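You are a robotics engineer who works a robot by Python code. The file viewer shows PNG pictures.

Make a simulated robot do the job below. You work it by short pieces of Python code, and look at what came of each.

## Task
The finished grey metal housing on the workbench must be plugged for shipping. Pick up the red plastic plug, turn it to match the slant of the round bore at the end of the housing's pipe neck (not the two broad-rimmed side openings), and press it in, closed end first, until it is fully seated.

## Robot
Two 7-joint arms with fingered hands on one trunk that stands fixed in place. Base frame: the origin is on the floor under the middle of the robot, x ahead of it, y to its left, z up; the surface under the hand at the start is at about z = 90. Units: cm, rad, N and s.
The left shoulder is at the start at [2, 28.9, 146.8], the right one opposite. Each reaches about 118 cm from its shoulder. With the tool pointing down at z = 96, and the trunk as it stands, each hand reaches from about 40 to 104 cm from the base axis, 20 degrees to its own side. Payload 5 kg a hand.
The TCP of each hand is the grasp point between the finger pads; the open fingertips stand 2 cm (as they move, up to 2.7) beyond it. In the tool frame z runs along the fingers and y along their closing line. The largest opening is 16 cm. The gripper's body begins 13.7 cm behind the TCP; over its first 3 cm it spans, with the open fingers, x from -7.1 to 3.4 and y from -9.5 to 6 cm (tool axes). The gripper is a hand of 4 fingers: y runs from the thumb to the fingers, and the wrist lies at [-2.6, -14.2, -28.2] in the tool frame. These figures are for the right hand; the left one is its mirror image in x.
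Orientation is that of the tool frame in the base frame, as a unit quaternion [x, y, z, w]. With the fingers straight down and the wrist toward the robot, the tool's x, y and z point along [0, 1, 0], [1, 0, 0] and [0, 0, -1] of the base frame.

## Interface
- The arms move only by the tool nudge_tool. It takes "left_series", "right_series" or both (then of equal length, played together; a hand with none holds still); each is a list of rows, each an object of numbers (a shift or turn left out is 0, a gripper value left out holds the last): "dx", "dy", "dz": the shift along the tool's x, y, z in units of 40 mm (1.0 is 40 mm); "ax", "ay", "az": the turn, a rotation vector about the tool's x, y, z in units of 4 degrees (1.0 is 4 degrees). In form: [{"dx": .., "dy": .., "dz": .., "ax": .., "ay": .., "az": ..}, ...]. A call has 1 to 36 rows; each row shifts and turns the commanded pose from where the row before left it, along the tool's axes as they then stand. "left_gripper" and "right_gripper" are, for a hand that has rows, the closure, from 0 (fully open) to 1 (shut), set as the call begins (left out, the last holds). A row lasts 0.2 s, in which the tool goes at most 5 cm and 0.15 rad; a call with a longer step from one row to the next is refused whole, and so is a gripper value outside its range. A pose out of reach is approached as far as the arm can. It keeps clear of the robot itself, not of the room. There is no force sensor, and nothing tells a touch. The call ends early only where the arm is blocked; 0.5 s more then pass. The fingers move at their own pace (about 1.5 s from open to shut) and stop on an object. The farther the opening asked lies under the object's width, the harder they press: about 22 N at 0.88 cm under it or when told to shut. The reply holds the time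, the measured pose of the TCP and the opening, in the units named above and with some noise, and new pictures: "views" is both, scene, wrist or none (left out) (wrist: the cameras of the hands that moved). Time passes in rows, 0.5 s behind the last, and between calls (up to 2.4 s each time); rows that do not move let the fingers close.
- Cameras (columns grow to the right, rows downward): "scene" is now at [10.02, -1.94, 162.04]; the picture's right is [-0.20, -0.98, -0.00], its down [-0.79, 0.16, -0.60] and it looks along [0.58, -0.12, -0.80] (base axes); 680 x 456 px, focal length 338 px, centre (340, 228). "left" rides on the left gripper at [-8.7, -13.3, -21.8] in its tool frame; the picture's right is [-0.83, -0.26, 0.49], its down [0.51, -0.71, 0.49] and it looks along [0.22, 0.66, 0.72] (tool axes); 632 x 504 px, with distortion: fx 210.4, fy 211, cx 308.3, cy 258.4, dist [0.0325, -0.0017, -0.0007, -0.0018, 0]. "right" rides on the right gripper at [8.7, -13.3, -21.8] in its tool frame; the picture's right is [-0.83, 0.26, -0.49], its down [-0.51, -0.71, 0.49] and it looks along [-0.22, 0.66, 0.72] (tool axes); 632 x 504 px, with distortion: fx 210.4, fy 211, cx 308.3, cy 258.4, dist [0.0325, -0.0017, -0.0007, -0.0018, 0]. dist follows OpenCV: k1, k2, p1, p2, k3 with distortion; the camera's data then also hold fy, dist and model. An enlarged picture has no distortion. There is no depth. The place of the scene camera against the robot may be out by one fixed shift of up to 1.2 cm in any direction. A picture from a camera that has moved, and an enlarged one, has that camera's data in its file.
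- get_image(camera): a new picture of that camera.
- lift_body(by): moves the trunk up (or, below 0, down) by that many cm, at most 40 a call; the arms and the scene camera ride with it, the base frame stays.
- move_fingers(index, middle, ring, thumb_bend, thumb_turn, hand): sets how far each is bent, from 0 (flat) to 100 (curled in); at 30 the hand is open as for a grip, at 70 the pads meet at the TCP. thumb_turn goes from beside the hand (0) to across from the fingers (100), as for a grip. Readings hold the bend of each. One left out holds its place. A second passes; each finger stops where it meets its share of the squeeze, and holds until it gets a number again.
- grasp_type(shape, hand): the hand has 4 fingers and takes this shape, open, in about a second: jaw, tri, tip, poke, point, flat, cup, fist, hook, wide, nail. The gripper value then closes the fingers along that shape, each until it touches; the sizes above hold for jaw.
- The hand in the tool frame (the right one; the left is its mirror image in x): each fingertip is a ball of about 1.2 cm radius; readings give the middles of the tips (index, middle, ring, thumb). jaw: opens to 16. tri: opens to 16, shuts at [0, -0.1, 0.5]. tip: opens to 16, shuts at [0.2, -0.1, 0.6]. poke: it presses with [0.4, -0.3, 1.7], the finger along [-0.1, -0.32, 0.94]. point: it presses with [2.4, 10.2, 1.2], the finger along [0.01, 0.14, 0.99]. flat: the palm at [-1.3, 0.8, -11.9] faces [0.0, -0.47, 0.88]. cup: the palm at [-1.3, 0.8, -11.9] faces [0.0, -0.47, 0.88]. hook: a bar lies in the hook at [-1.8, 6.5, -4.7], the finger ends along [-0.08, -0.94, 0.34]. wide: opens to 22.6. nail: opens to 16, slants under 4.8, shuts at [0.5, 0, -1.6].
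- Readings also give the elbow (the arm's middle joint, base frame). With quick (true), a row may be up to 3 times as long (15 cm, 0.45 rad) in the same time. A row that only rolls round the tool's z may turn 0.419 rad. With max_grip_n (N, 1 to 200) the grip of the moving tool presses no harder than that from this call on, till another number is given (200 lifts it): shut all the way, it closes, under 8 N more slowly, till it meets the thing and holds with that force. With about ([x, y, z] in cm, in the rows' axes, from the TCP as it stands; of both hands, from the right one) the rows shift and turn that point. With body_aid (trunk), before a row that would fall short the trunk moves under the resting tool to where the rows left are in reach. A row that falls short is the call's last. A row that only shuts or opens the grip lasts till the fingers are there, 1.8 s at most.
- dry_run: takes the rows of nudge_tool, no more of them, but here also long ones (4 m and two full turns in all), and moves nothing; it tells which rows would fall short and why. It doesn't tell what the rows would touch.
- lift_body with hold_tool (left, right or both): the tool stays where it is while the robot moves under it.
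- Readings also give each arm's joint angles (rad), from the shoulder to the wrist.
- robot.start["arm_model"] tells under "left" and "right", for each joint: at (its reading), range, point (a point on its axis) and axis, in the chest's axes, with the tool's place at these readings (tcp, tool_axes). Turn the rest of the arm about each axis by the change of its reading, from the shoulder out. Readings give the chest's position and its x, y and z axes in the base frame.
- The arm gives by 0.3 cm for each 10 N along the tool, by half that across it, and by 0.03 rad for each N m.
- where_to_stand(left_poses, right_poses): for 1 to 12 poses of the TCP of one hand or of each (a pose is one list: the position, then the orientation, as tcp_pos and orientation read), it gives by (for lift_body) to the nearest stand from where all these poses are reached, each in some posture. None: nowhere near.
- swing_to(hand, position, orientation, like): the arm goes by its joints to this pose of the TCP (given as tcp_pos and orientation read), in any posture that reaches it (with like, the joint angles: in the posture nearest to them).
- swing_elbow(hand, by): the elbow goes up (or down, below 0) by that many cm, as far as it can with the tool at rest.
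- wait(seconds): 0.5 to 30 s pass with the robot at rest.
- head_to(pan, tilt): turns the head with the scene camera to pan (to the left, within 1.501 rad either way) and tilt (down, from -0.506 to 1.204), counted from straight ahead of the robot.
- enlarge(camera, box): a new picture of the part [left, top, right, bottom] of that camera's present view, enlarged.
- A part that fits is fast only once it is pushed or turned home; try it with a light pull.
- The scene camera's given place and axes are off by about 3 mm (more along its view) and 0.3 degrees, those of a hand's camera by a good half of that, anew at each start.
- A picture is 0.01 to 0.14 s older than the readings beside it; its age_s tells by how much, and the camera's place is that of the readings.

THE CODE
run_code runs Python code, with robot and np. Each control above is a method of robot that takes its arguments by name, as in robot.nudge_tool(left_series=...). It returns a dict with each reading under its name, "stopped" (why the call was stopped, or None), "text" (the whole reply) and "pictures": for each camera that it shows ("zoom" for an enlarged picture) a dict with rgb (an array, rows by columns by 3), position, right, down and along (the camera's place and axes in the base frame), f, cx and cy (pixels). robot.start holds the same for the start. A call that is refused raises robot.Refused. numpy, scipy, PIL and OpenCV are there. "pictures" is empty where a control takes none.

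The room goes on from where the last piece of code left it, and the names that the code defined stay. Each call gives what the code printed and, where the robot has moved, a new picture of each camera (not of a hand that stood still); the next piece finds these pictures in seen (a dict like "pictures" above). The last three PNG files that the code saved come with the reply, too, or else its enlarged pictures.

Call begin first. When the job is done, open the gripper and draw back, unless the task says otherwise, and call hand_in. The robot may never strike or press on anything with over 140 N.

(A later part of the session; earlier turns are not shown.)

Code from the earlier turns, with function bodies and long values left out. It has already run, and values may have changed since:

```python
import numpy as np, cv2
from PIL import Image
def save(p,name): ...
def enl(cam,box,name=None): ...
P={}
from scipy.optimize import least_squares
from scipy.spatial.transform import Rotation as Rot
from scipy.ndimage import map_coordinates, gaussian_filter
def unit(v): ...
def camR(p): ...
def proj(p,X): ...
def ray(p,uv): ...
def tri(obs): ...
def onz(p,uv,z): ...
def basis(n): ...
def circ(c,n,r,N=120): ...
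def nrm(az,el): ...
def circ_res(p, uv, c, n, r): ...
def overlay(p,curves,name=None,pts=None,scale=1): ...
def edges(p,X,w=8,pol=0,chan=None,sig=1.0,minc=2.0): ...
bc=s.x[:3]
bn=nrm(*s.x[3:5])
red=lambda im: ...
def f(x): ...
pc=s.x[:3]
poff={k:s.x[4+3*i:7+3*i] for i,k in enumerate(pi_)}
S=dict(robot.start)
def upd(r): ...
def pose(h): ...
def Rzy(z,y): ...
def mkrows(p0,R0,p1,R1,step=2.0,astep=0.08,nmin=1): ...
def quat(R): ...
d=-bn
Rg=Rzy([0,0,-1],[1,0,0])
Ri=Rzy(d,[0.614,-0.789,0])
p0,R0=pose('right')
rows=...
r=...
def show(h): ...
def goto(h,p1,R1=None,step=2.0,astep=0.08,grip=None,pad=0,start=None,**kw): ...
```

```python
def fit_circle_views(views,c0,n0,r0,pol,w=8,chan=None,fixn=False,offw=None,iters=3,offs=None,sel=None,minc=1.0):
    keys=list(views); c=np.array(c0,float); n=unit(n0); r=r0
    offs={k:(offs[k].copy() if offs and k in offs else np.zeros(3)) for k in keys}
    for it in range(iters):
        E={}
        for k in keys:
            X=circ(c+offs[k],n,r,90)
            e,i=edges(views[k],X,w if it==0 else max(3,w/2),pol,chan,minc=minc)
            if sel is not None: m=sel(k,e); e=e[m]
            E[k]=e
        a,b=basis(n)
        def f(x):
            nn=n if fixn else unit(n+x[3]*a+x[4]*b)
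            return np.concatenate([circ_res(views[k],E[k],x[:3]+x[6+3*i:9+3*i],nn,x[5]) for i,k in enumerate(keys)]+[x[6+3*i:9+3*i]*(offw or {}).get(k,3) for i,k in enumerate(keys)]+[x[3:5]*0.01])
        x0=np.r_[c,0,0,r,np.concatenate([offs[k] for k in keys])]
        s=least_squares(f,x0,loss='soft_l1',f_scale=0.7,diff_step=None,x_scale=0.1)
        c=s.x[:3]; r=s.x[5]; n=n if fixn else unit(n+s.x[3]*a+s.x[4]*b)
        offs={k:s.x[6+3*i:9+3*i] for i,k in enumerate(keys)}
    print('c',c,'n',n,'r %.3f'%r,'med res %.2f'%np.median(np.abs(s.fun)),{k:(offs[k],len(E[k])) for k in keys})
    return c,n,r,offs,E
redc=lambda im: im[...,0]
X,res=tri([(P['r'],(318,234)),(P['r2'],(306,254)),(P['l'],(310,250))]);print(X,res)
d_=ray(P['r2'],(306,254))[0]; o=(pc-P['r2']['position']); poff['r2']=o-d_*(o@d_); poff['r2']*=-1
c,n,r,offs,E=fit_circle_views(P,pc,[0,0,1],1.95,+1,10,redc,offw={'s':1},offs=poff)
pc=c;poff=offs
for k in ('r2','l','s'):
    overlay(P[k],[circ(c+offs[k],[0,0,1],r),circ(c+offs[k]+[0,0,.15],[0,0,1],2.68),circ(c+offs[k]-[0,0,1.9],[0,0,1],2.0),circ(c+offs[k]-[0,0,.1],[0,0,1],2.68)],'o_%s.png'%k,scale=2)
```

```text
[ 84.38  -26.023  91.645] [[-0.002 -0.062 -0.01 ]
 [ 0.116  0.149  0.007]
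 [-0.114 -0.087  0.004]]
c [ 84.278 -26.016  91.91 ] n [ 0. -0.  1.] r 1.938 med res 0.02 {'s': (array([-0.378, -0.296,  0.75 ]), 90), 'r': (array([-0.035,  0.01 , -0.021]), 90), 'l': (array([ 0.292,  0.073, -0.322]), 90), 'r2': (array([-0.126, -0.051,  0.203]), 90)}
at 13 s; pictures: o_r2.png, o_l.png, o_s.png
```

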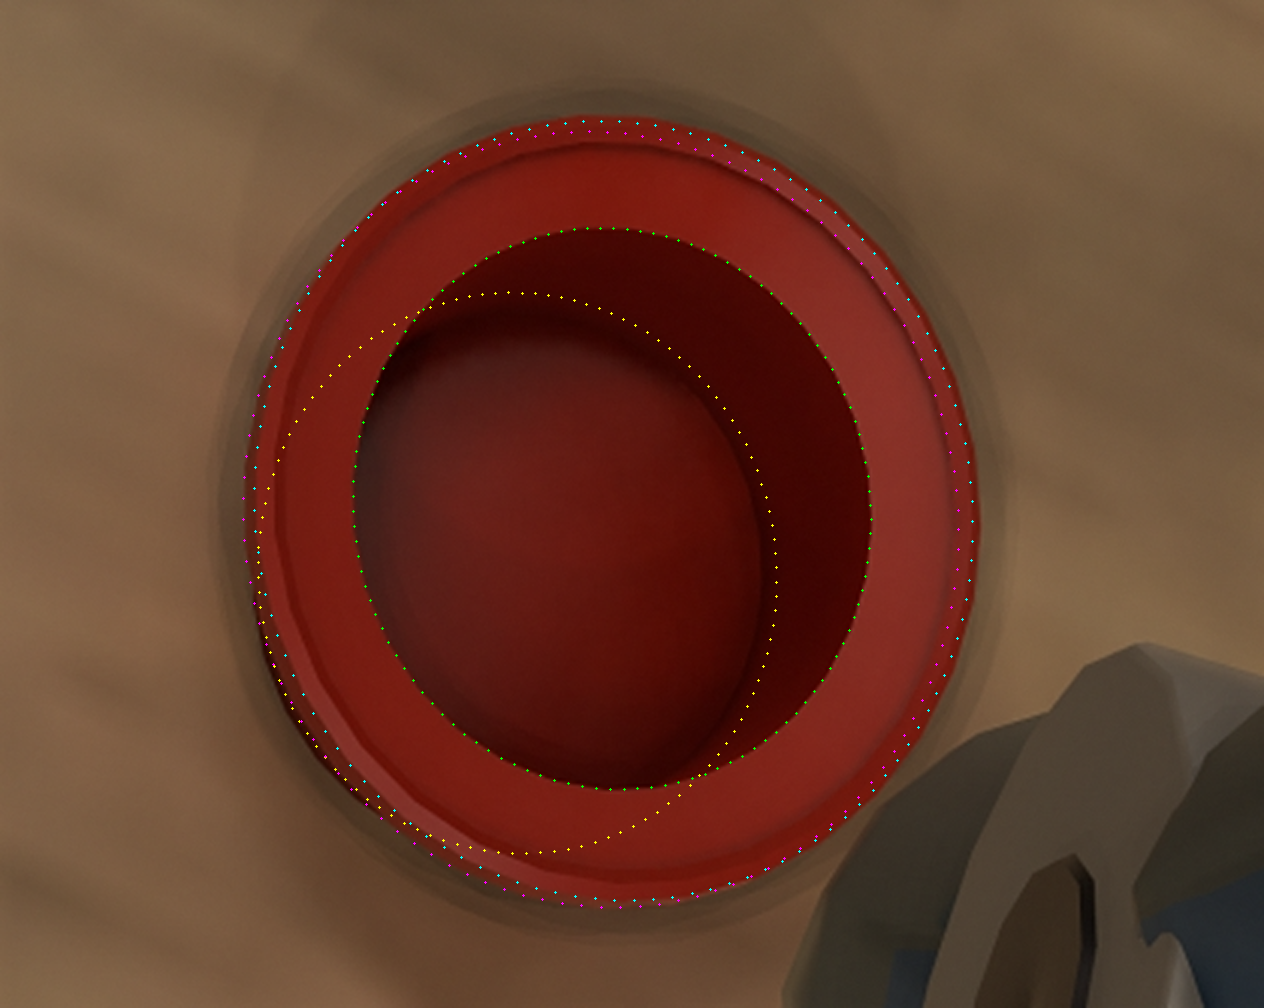

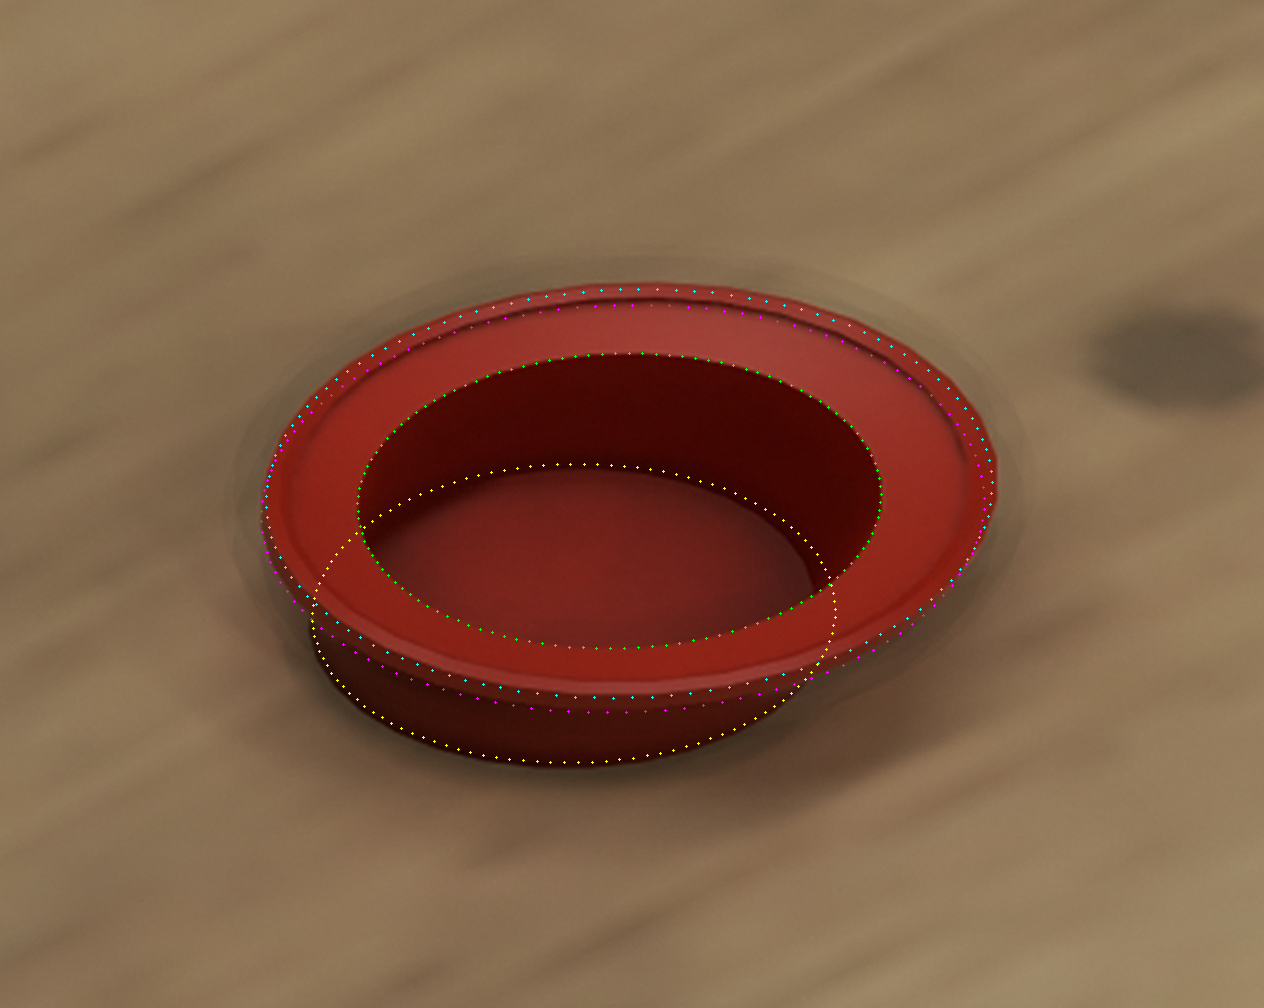

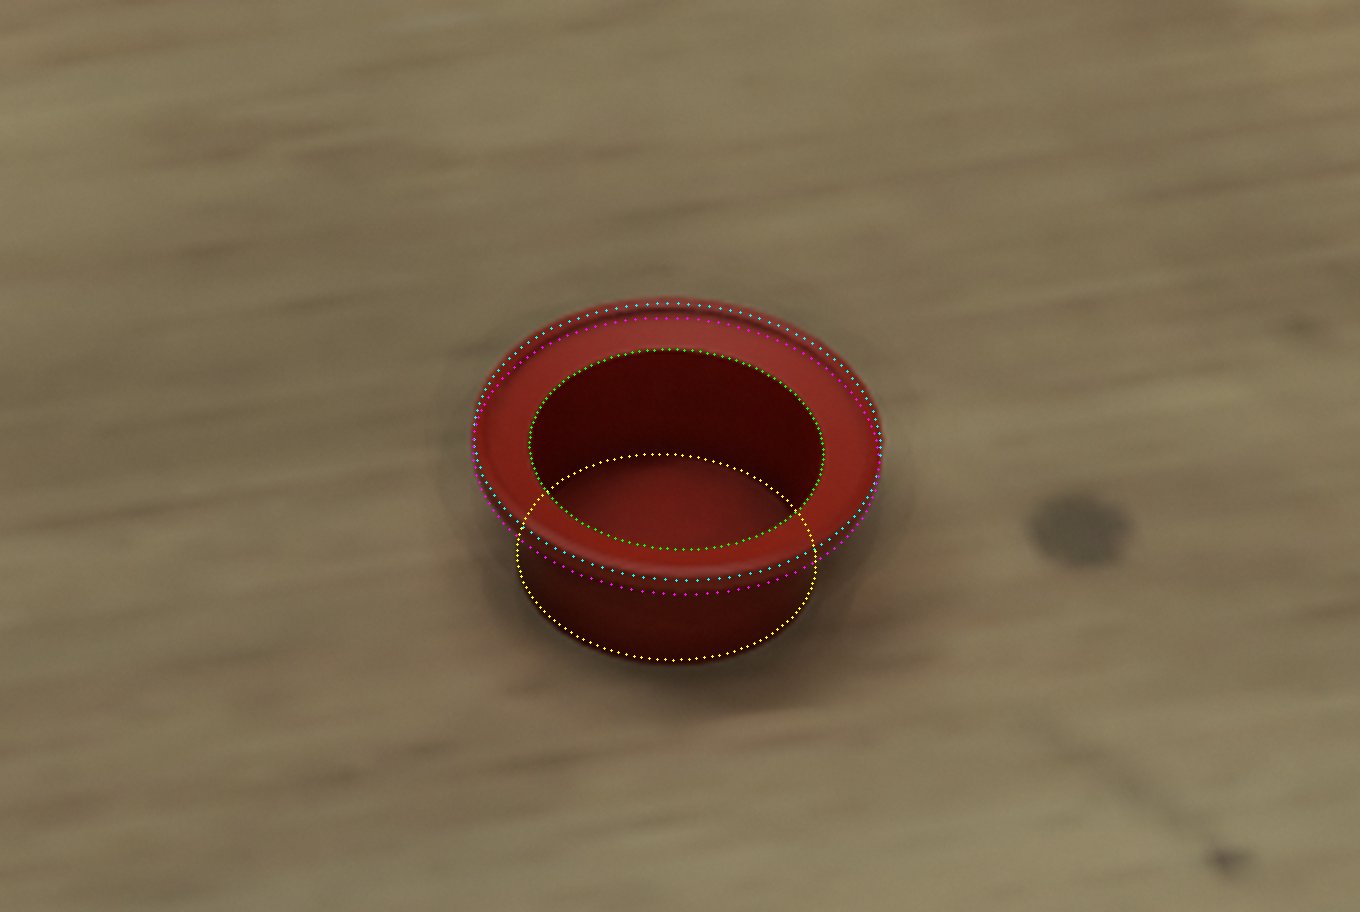

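```python
pc=np.array([84.3,-26.03,91.9])
goto('right',[pc[0],pc[1],96.5],Rg,step=1.2,pad=2)
show('right');print(S['right_fingertips'])
def tips(h):
    p,R=pose(h); return p+np.array(S[h+'_fingertips'])@R.T
def ballcurve(p,c,r=1.2): return circ(c,c-p['position'],r,60)
def boxof(cam,X,half):
    p=robot.get_image(camera=cam)['pictures'][cam]
    u=proj(p,X)[0]; H,W=p['rgb'].shape[:2]
    return [float(max(0,u[0]-half*W/H)),float(max(0,u[1]-half)),float(min(W,u[0]+half*W/H)),float(min(H,u[1]+half))]
def look(cam,X,half,name=None):
    b=[int(round(v)) for v in boxof(cam,X,half)]
    return enl(cam,b,name)
T=tips('right')
Z={}
for cam,half in (('right',50),('left',42),('scene',30)):
    p=look(cam,pc+[0,0,2],half);Z[cam]=p
    overlay(p,[circ(pc,[0,0,1],1.94)]+[ballcurve(p,T[i]) for i in (0,1,3)],'o_%s.png'%cam)
```

```text
right err [-0.17  0.2   0.08] rot err deg [0.081 0.081 0.486] open 8.49
right pos [ 84.13 -25.83  96.58] z [-0.001  0.001 -1.   ] y [ 1.     0.008 -0.001] open 8.49 t 15.1
[[1.5, 5.56, 0.63], [-1.51, 5.57, 0.69], [-4.5, -1.16, -8.72], [-0.06, -5.69, 0.52]]
at 15 s; pictures: scene, right, o_right.png, o_left.png, o_scene.png
```

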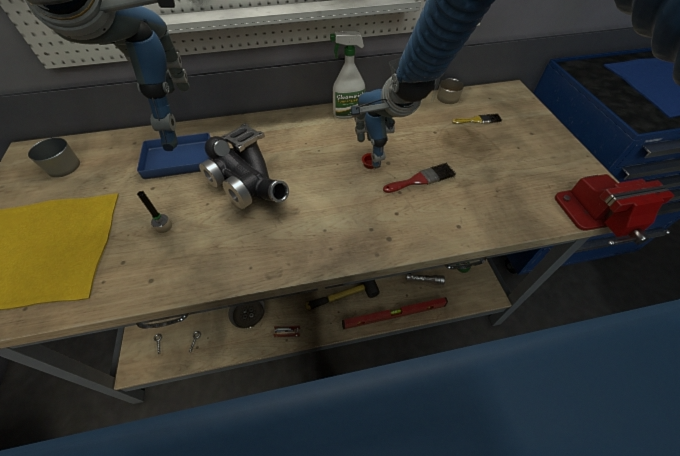

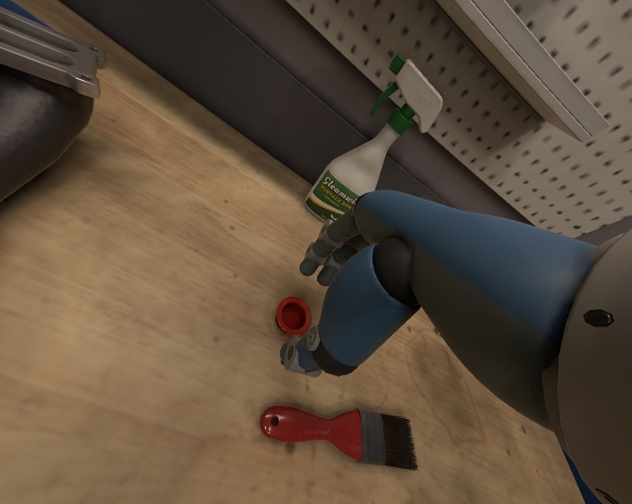

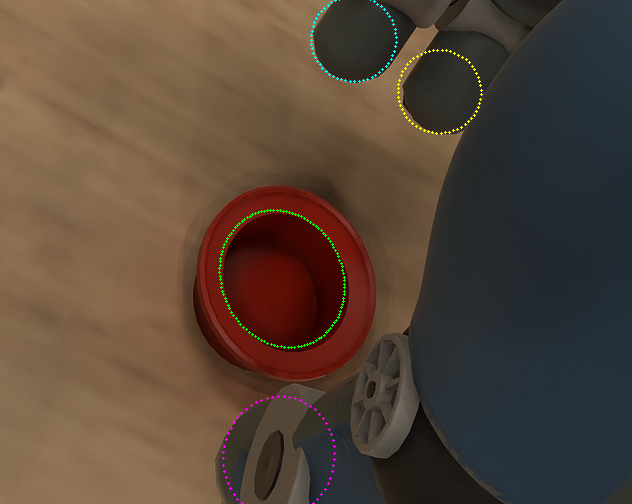

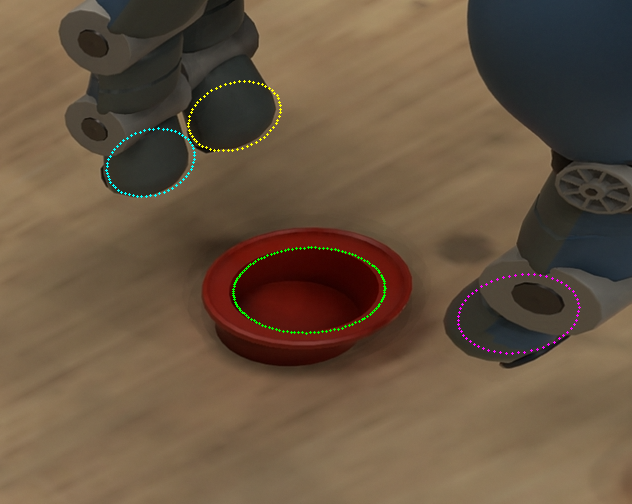

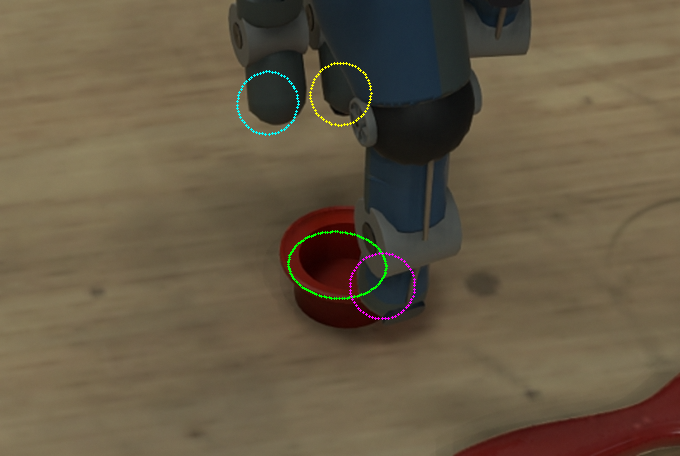

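```python
P['r3']=Z['right']
c,n,r,offs,E=fit_circle_views({k:P[k] for k in ('r','r2','r3','l')},pc,[0,0,1],1.94,+1,9,redc,fixn=True,offw={'r':3,'l':3,'r2':6,'r3':8})
goto('right',[84.25,-26.08,93.6],Rg,step=0.8,pad=2,grip=0.52)
goto('right',[84.25,-26.08,92.8],Rg,step=0.4,pad=2)
show('right');print(S['right_fingertips'])
T=tips('right');print(T)
for cam,half in (('right',45),('left',36)):
    p=look(cam,pc,half);Z[cam]=p
    overlay(p,[circ(c,[0,0,1],1.94)]+[ballcurve(p,T[i]) for i in (0,1,3)],'o_%s.png'%cam)
```

```text
c [ 84.071 -26.021  92.274] n [0. 0. 1.] r 1.927 med res 0.01 {'r': (array([-0.084, -0.033, -0.035]), 90), 'r2': (array([0.002, 0.006, 0.041]), 90), 'r3': (array([-0.018, -0.025,  0.011]), 90), 'l': (array([ 0.349,  0.287, -0.37 ]), 90)}
right err [-0.02 -0.11  0.04] rot err deg [0.081 0.081 0.   ] open 7.7
right err [ 0.05 -0.02 -0.14] rot err deg [0.    0.162 0.   ] open 7.7
right pos [ 84.3  -26.1   92.66] z [-0.003  0.    -1.   ] y [ 1.     0.    -0.003] open 7.7 t 17.6
[[1.54, 4.95, 0.64], [-1.56, 5.17, 0.55], [-4.47, -1.1, -8.62], [-0.1, -5.12, 0.5]]
[[ 89.248 -24.56   92.006]
 [ 89.468 -27.66   92.095]
 [ 83.224 -30.57  101.283]
 [ 79.179 -26.2    92.174]]
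at 18 s; pictures: scene, right, o_right.png, o_left.png
```

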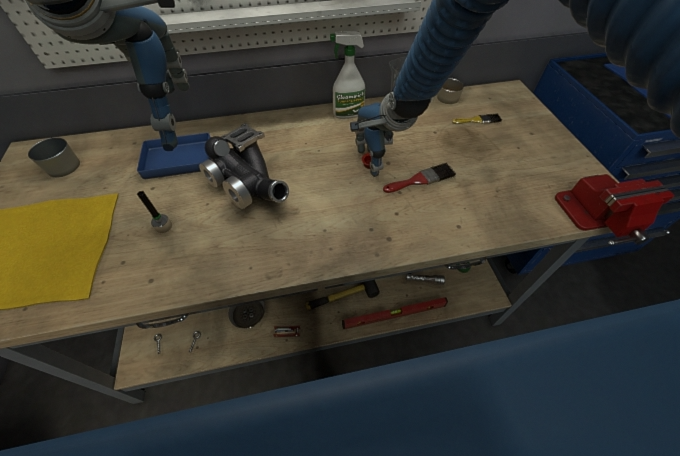

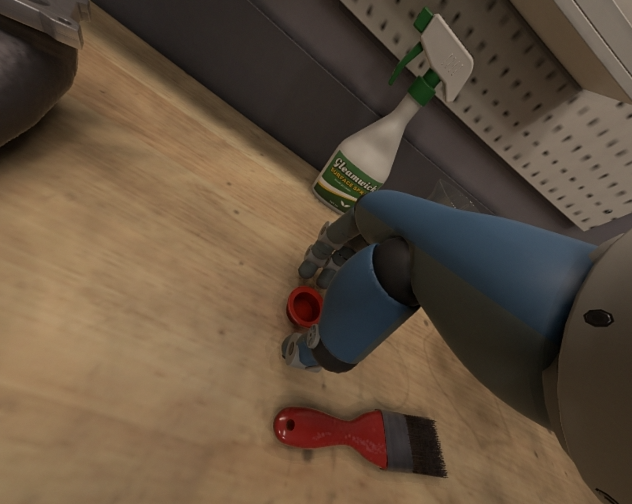

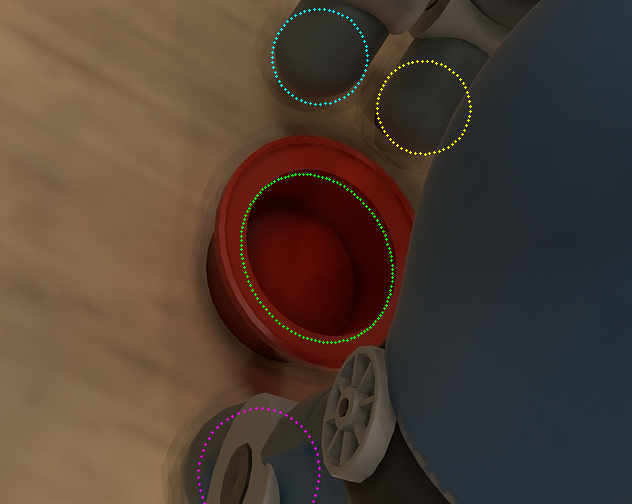

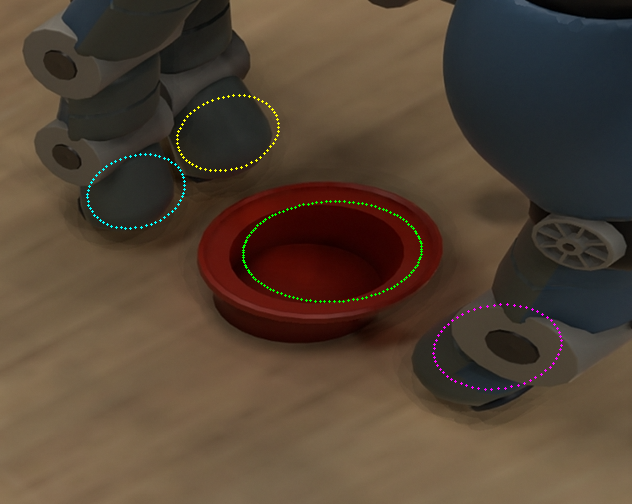

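```python
p,R=pose('right')
goto('right',p+[0,0.03,0.15],R,pad=2,grip=0.58)
r=upd(robot.nudge_tool(right_series=[{}]*10,right_gripper=1.0,max_grip_n=6))
show('right');print(S['right_fingertips'],S['right_bend'])
T=tips('right');print(T)
for cam,half in (('right',45),('left',36)):
    p=look(cam,pc,half);Z[cam]=p
    overlay(p,[circ(pc,[0,0,1],1.94)]+[ballcurve(p,T[i]) for i in (0,1,3)],'o_%s.png'%cam)
```

```text
right err [-0.03  0.14  0.13] rot err deg [0. 0. 0.] open 6.67
right pos [ 84.29 -25.94  92.97] z [-0.003  0.    -1.   ] y [ 1.     0.    -0.003] open 4.28 t 21.7
[[1.54, 3.11, 0.76], [-1.57, 3.07, 0.71], [-4.58, -0.73, -10.27], [-0.08, -3.94, 0.49]] [60.0, 60.0, 100.0, 57.0, 100.0]
[[ 87.398 -24.4    92.201]
 [ 87.358 -27.51   92.251]
 [ 83.589 -30.52  103.242]
 [ 80.349 -26.02   92.491]]
at 22 s; pictures: scene, right, o_right.png, o_left.png
```

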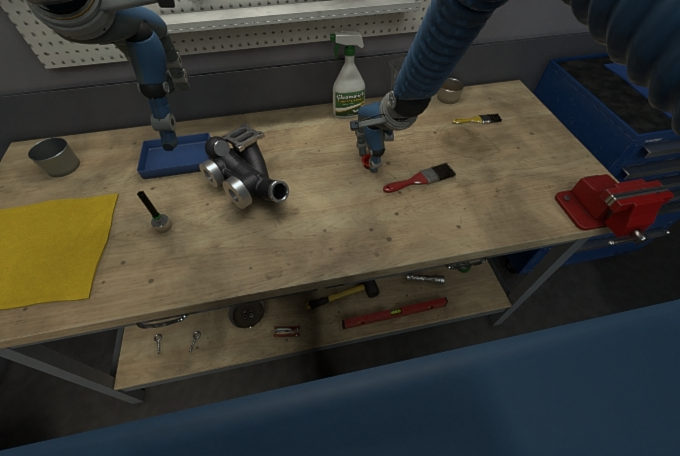

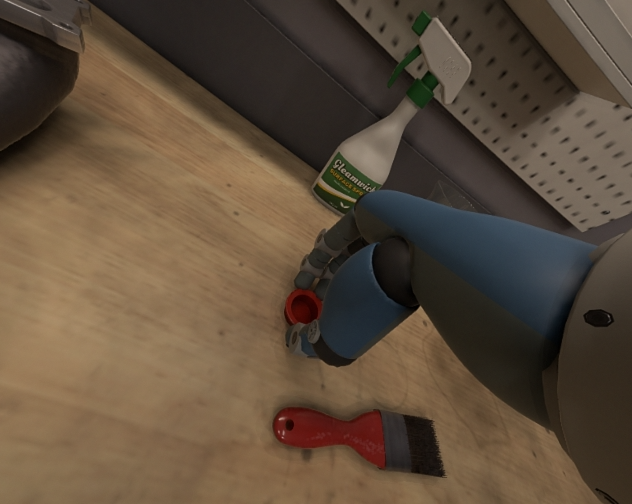

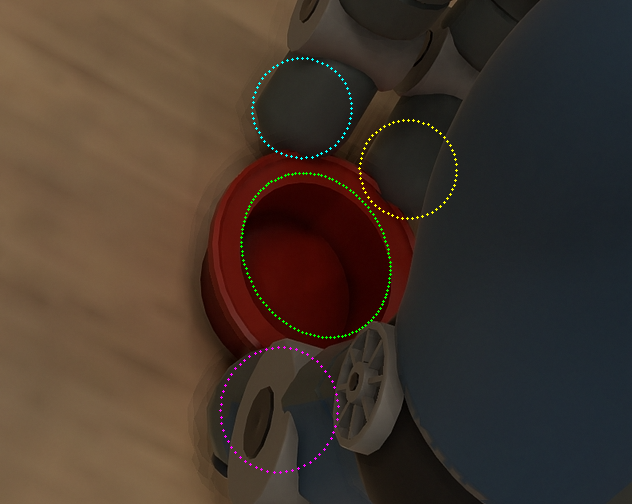

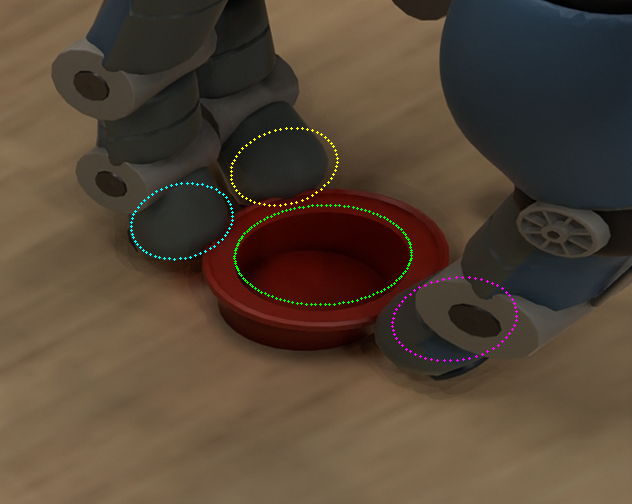

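```python
p,R=pose('right')
goto('right',p+[0,0,4],Rg,step=0.6,pad=2)
show('right');print(S['right_fingertips'],S['right_bend'])
T=tips('right');p,R=pose('right')
for cam,half in (('right',40),('left',36),('scene',24)):
    q=look(cam,p+R@[0,-.3,1],half);Z[cam]=q
    overlay(q,[circ(p+R@[0,-.3,1.0],R[:,2],1.94)],'o_%s.png'%cam)
```

```text
right err [ 0.25 -0.01 -0.06] rot err deg [ 0.    -0.486  0.   ] open 4.25
right pos [ 84.54 -25.95  96.91] z [ 0.008  0.    -1.   ] y [1.    0.    0.008] open 4.25 t 23.8
[[1.54, 3.11, 0.76], [-1.57, 3.07, 0.71], [-4.58, -0.73, -10.27], [-0.08, -3.94, 0.49]] [60.0, 60.0, 100.0, 57.0, 100.0]
at 24 s; pictures: scene, right, o_right.png, o_left.png, o_scene.png
```

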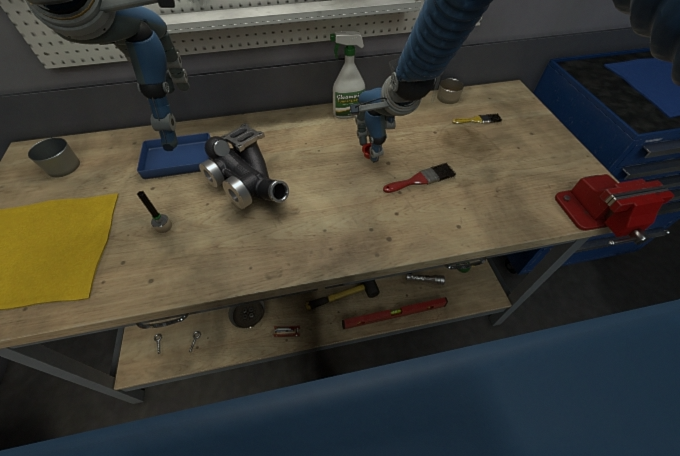

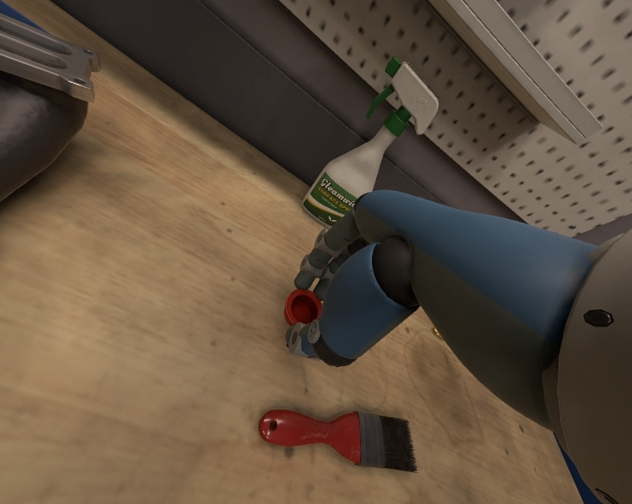

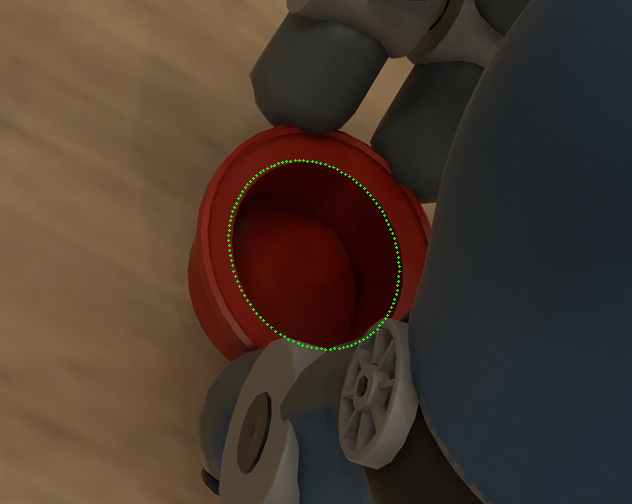

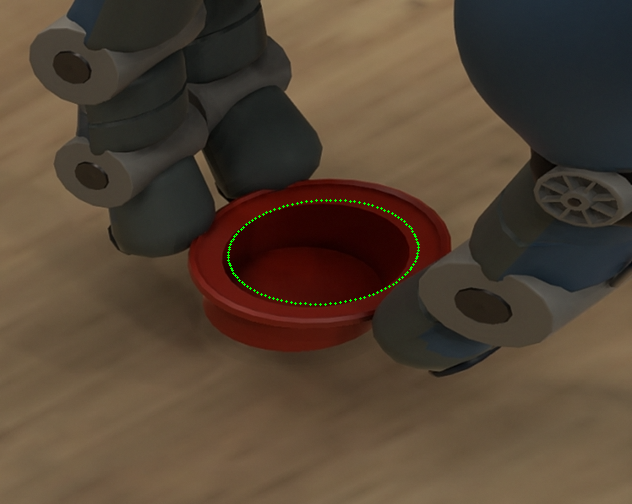

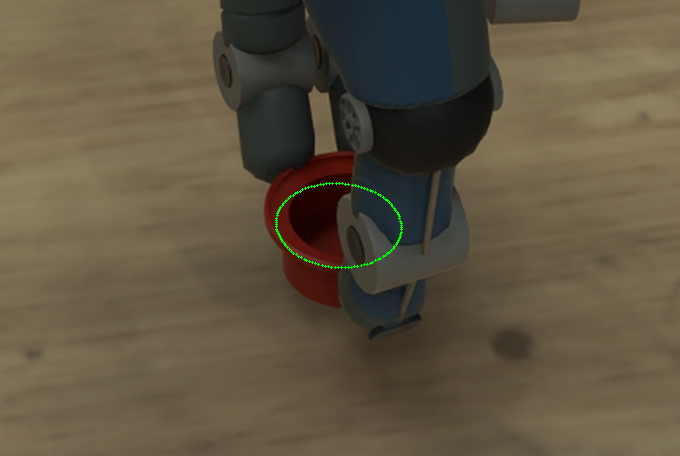

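```python
goto('right',[84.3,-25.95,93.9],Rg,step=0.8,pad=1)
r=upd(robot.nudge_tool(right_series=[{}]*6,right_gripper=1.0,max_grip_n=10))
print(S['right_fingertips'],S['right_opening'])
goto('right',[84.3,-25.95,96],Rg,step=0.6,pad=2)
def isred(im,uv,thr=1.8):
    g=gaussian_filter(im.astype(float),(1,1,0))
    R_=map_coordinates(g[...,0],[uv[:,1],uv[:,0]],order=1);G_=map_coordinates(g[...,1],[uv[:,1],uv[:,0]],order=1)
    return (R_+2)/(G_+2)>thr
def redsel(views,m=4):
    def sel(k,e):
        im=views[k]['rgb']; ok=np.ones(len(e),bool)
        for d_ in ((m,0),(-m,0),(0,m),(0,-m)): ok&=isred(im,e+d_)
        return ok
    return sel
def plug_in_hand(cams=(('right',40),('left',36)),guess=None,save_=True):
    p,R=pose('right')
    c0,n0=(p+R@guess[0],R@guess[1])
    V={cam:look(cam,c0,h) for cam,h in cams}
    c,n,r,offs,E=fit_circle_views(V,c0,n0,1.93,+1,10,redc,offw={'right':20,'left':3,'scene':1},sel=redsel(V))
    if save_:
        for k in V: overlay(V[k],[circ(c+offs[k],n,r),circ(c+offs[k]+.15*n,n,2.7),circ(c+offs[k]-1.93*n,n,2.0)],'o_%s.png'%k,pts=E[k])
    ct,nt=R.T@(c-p),R.T@n
    print('in tool: c',ct,'n',nt,'tilt deg %.1f'%np.degrees(np.arccos(-nt[2])))
    return ct,nt
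ct,nt=plug_in_hand(guess=(np.array([0,-.3,1.0]),np.array([0,0,-1.])))
```

```text
right err [-0.12 -0.12 -0.21] rot err deg [-0.486  0.324  0.   ] open 3.63
[[1.48, 2.1, 0.56], [-1.54, 1.76, 0.52], [-4.58, -0.73, -10.27], [-0.02, -2.44, 0.29]] 2.45
right err [-0.02 -0.12 -0.13] rot err deg [0.081 0.081 0.   ] open 2.43
c [ 77.748 -28.394  92.74 ] n [ 0.417 -0.791  0.447] r 9.437 med res 0.59 {'right': (array([ 0.004, -0.001,  0.002]), 8), 'left': (array([-0.206,  0.038, -0.114]), 14)}
in tool: c [-2.329 -6.527  3.136] n [-0.791  0.416 -0.449] tilt deg 63.3
at 28 s; pictures: scene, right, o_right.png, o_left.png
```

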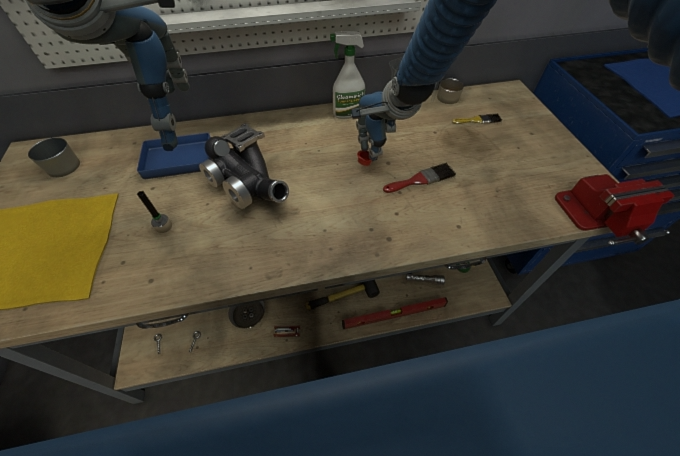

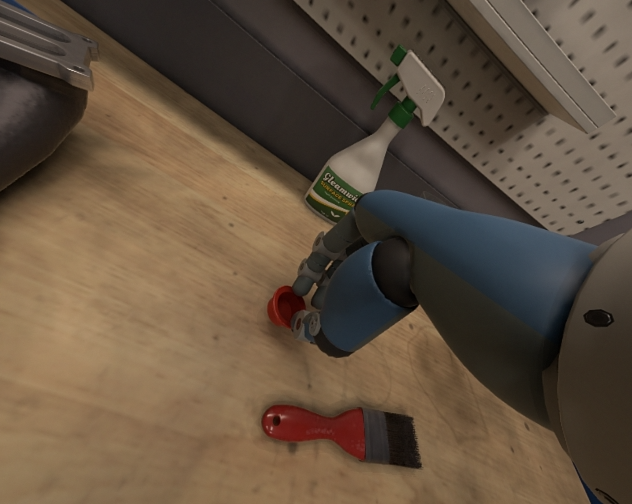

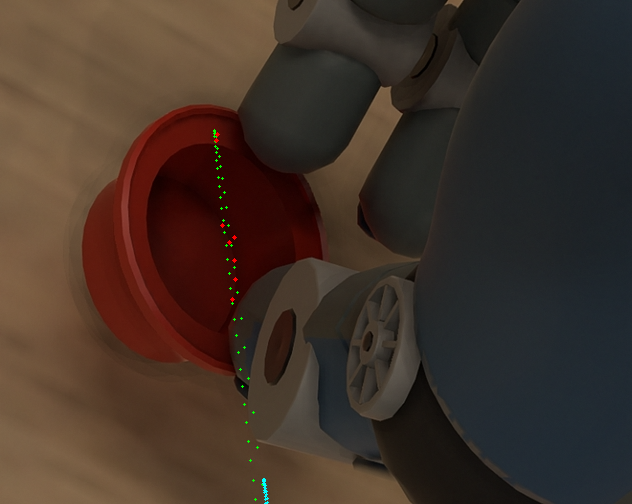

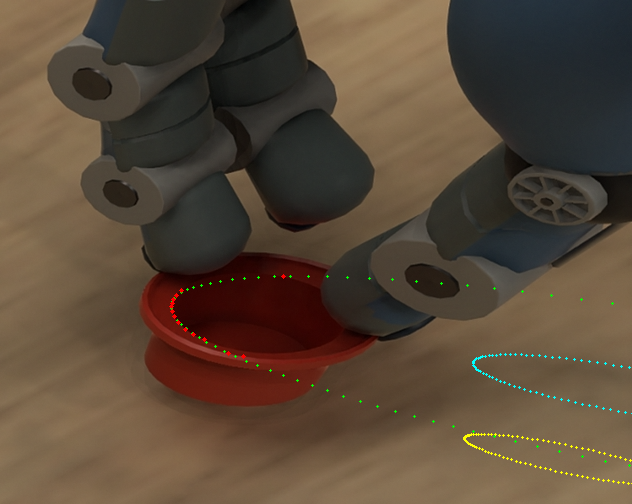

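```python
p,R=pose('right')
for cam,half in (('right',40),('left',36),('scene',24)):
    Z[cam]=look(cam,p+[0,1.5,-2.5],half,'z_%s.png'%cam)
r=upd(robot.get_image(camera='left'));print(r['text'])
```

```text
taken
at 28 s; pictures: z_right.png, z_left.png, z_scene.png
```

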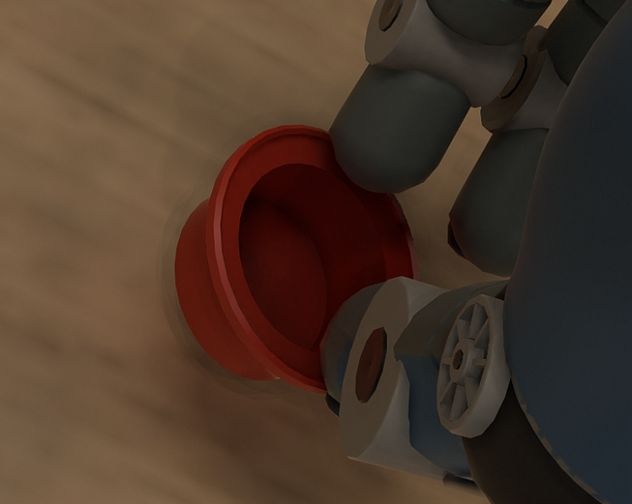

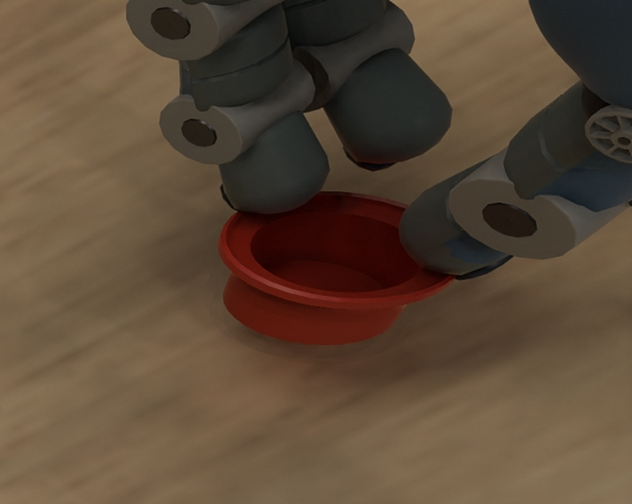

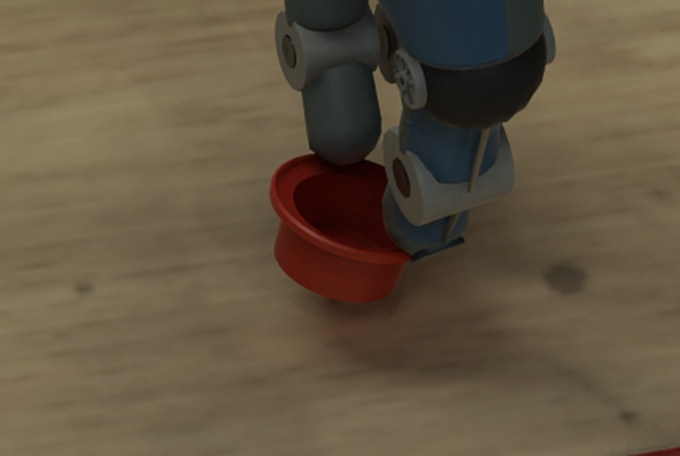

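```python
obs={'right':[(300,163),(238,240),(275,325),(250,190),(385,245),(310,350)],'left':[(251,252),(330,209),(340,290),(280,216),(280,278),(385,221),(390,288)],'scene':[(294,200),(340,175),(360,246),(315,229)]}
so=np.array([-0.3,-0.4,0.6])
def f(x):
    n=unit([x[3],x[4],1])
    return np.concatenate([circ_res(Z[k],np.array(v,float),x[:3]+x[5+3*i:8+3*i],n,1.935) for i,(k,v) in enumerate(obs.items())]+[x[5:8]*20,x[8:11]*5,(x[11:14]-so)*3])
s=least_squares(f,[84.5,-24.5,94,0,-.3]+[0]*9);print(s.x,s.fun)
c=s.x[:3];n=unit([s.x[3],s.x[4],1]);print(n,np.degrees(np.arccos(n[2])),'lowest',circ(c-1.93*n,n,2.0)[:,2].min())
for i,k in enumerate(obs):
    o=s.x[5+3*i:8+3*i]
    overlay(Z[k],[circ(c+o,n,1.935),circ(c+o+.15*n,n,2.7),circ(c+o-1.93*n,n,2.0)],'o_%s.png'%k)
show('right')
```

```text
[ 83.476 -24.2    94.742   0.098  -0.246   0.002  -0.014   0.015   0.023   0.205  -0.147  -0.457  -0.349   0.354] [-0.623  0.793 -1.028  0.502  0.951  0.617 -0.4    0.934 -1.295  0.603  0.22  -1.753  1.193 -0.125 -0.499 -0.692  0.353  0.042 -0.279  0.295  0.114  1.024
 -0.735 -0.47   0.153 -0.738]
[ 0.095 -0.238  0.967] 14.839507477761945 lowest 92.36456578331601
right pos [ 84.28 -26.07  95.87] z [-0.001  0.001 -1.   ] y [ 1.     0.    -0.001] open 2.43 t 28.2
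at 28 s; pictures: o_right.png, o_left.png, o_scene.png
```

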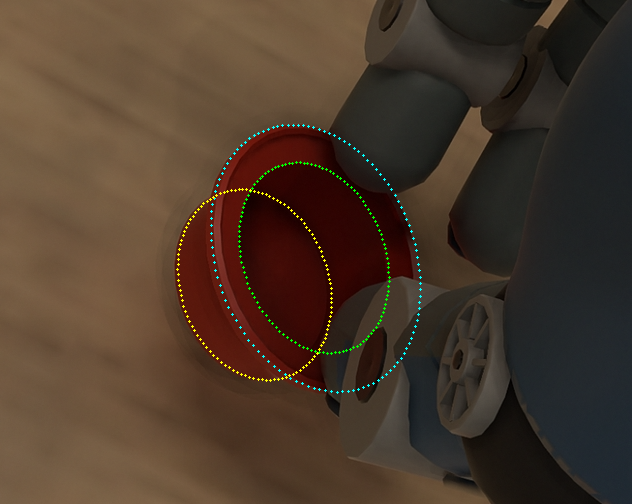

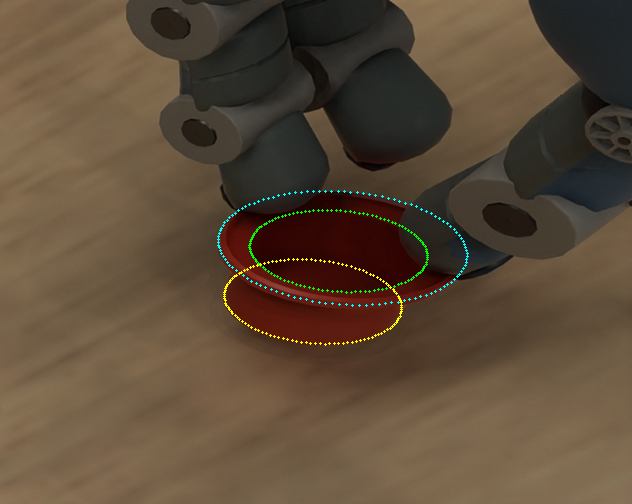

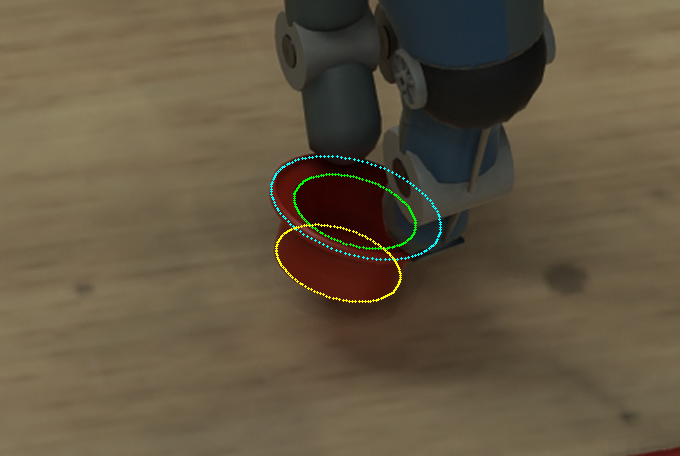

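```python
p,R=pose('right')
goto('right',p+[0,0,-2.05],R,step=0.5,pad=1)
r=upd(robot.nudge_tool(right_series=[{}]*5,right_gripper=0.68))
print(S['right_opening'])
r=upd(robot.nudge_tool(right_series=[{}]*4,right_gripper=0.42))
goto('right',p+[0,0,5],Rg,step=1.0,pad=1)
for cam,half in (('right',34),('left',30),('scene',20)):
    Z[cam]=look(cam,[83.4,-24,91.5],half,'z_%s.png'%cam)
```

```text
right err [-0.11  0.09  0.27] rot err deg [-0.     0.162  0.   ] open 2.43
5.09
right err [-0.02 -0.22  0.1 ] rot err deg [0.081 0.081 0.   ] open 9.03
at 35 s; pictures: scene, right, z_right.png, z_left.png, z_scene.png
```

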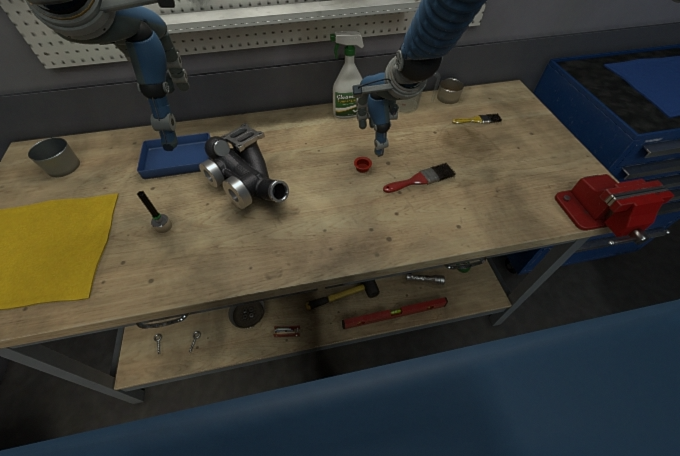

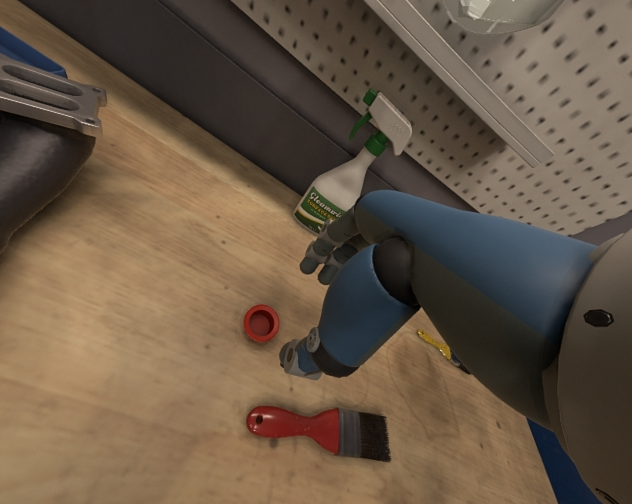

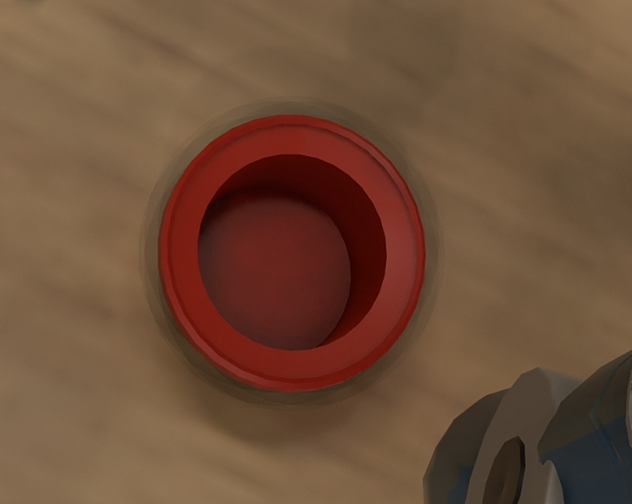

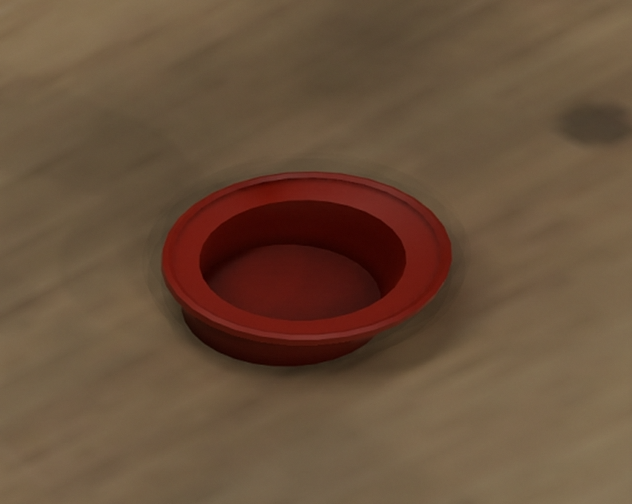

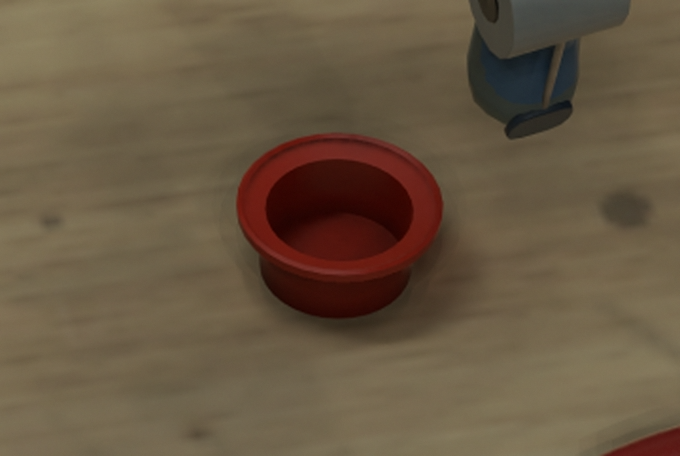

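```python
P2=dict(Z)
c,n,r,offs,E=fit_circle_views(P2,[83.3,-23.9,92.1],[0,0,1],1.93,+1,14,redc,fixn=True,offw={'right':8,'left':3,'scene':1},offs={'scene':so})
pc2=c
camL=Z['left']['position']
q=np.array([72,-19,116.]); v=unit(camL-q)
z=unit(np.array([0.1,0.7,-0.7])-v*(v@[0.1,0.7,-0.7])); Rv=np.c_[v,np.cross(z,v),z]
p,R=pose('right')
print(robot.dry_run(right_series=mkrows(p,R,p+[0,0,10],R,20,.5)+mkrows(p+[0,0,10],R,q,Rv,10,.3))['text'])
goto('right',p+[-3,0,10],R,step=2.5)
goto('right',q,Rv,step=2.5,astep=0.1,grip=0.71,pad=3)
print(S['right_fingertips'],S['right_opening'])
def toolgrid(pic,h,name,x=0,ys=np.arange(-7,7.1,1),zs=np.arange(-5,3.1,1),scale=2):
    p,R=pose(h)
    im=cv2.resize(np.ascontiguousarray(pic['rgb']).astype(np.uint8),None,fx=scale,fy=scale,interpolation=cv2.INTER_CUBIC)
    im=np.clip((im/255.)**0.6*255,0,255).astype(np.uint8)
    for y in ys:
        for z in zs:
            u=proj(pic,p+R@[x,y,z])[0]*scale
            cv2.drawMarker(im,(int(u[0]),int(u[1])),(255,0,0) if (y==0 or z==0) else (0,255,0),cv2.MARKER_CROSS,7,1)
    for t in tips(h):
        u=proj(pic,t)[0]*scale; cv2.circle(im,(int(u[0]),int(u[1])),4,(255,255,0),-1)
    Image.fromarray(im).save(name)
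p,R=pose('right')
pic=look('left',p-R[:,2]*1,40)
toolgrid(pic,'right','g.png')
```

```text
c [ 83.495 -23.949  91.81 ] n [0. 0. 1.] r 2.086 med res 1.61 {'right': (array([ 0.01 , -0.005, -0.014]), 34), 'left': (array([-0.182,  0.116,  0.226]), 44), 'scene': (array([ 1.424, -1.107, -0.97 ]), 44)}
every row is in reach
right fingertips at the last pose, as now bent (base frame): [[77.2, -16.4, 118.3], [78.1, -18.6, 116.1], [71.6, -28.2, 118.5], [66.4, -19.2, 114.0]]
right err [ 0.09 -0.01 -0.23] rot err deg [ 0.    -0.162 -0.   ] open 9.03
right err [-0.04  0.28  0.07] rot err deg [-0.159  0.128 -0.097] open 4.65
[[1.47, 3.5, 0.58], [-1.49, 3.6, 0.58], [-4.48, -1.12, -8.74], [-0.01, -3.7, 0.49]] 4.65
at 40 s; pictures: scene, right, g.png
```

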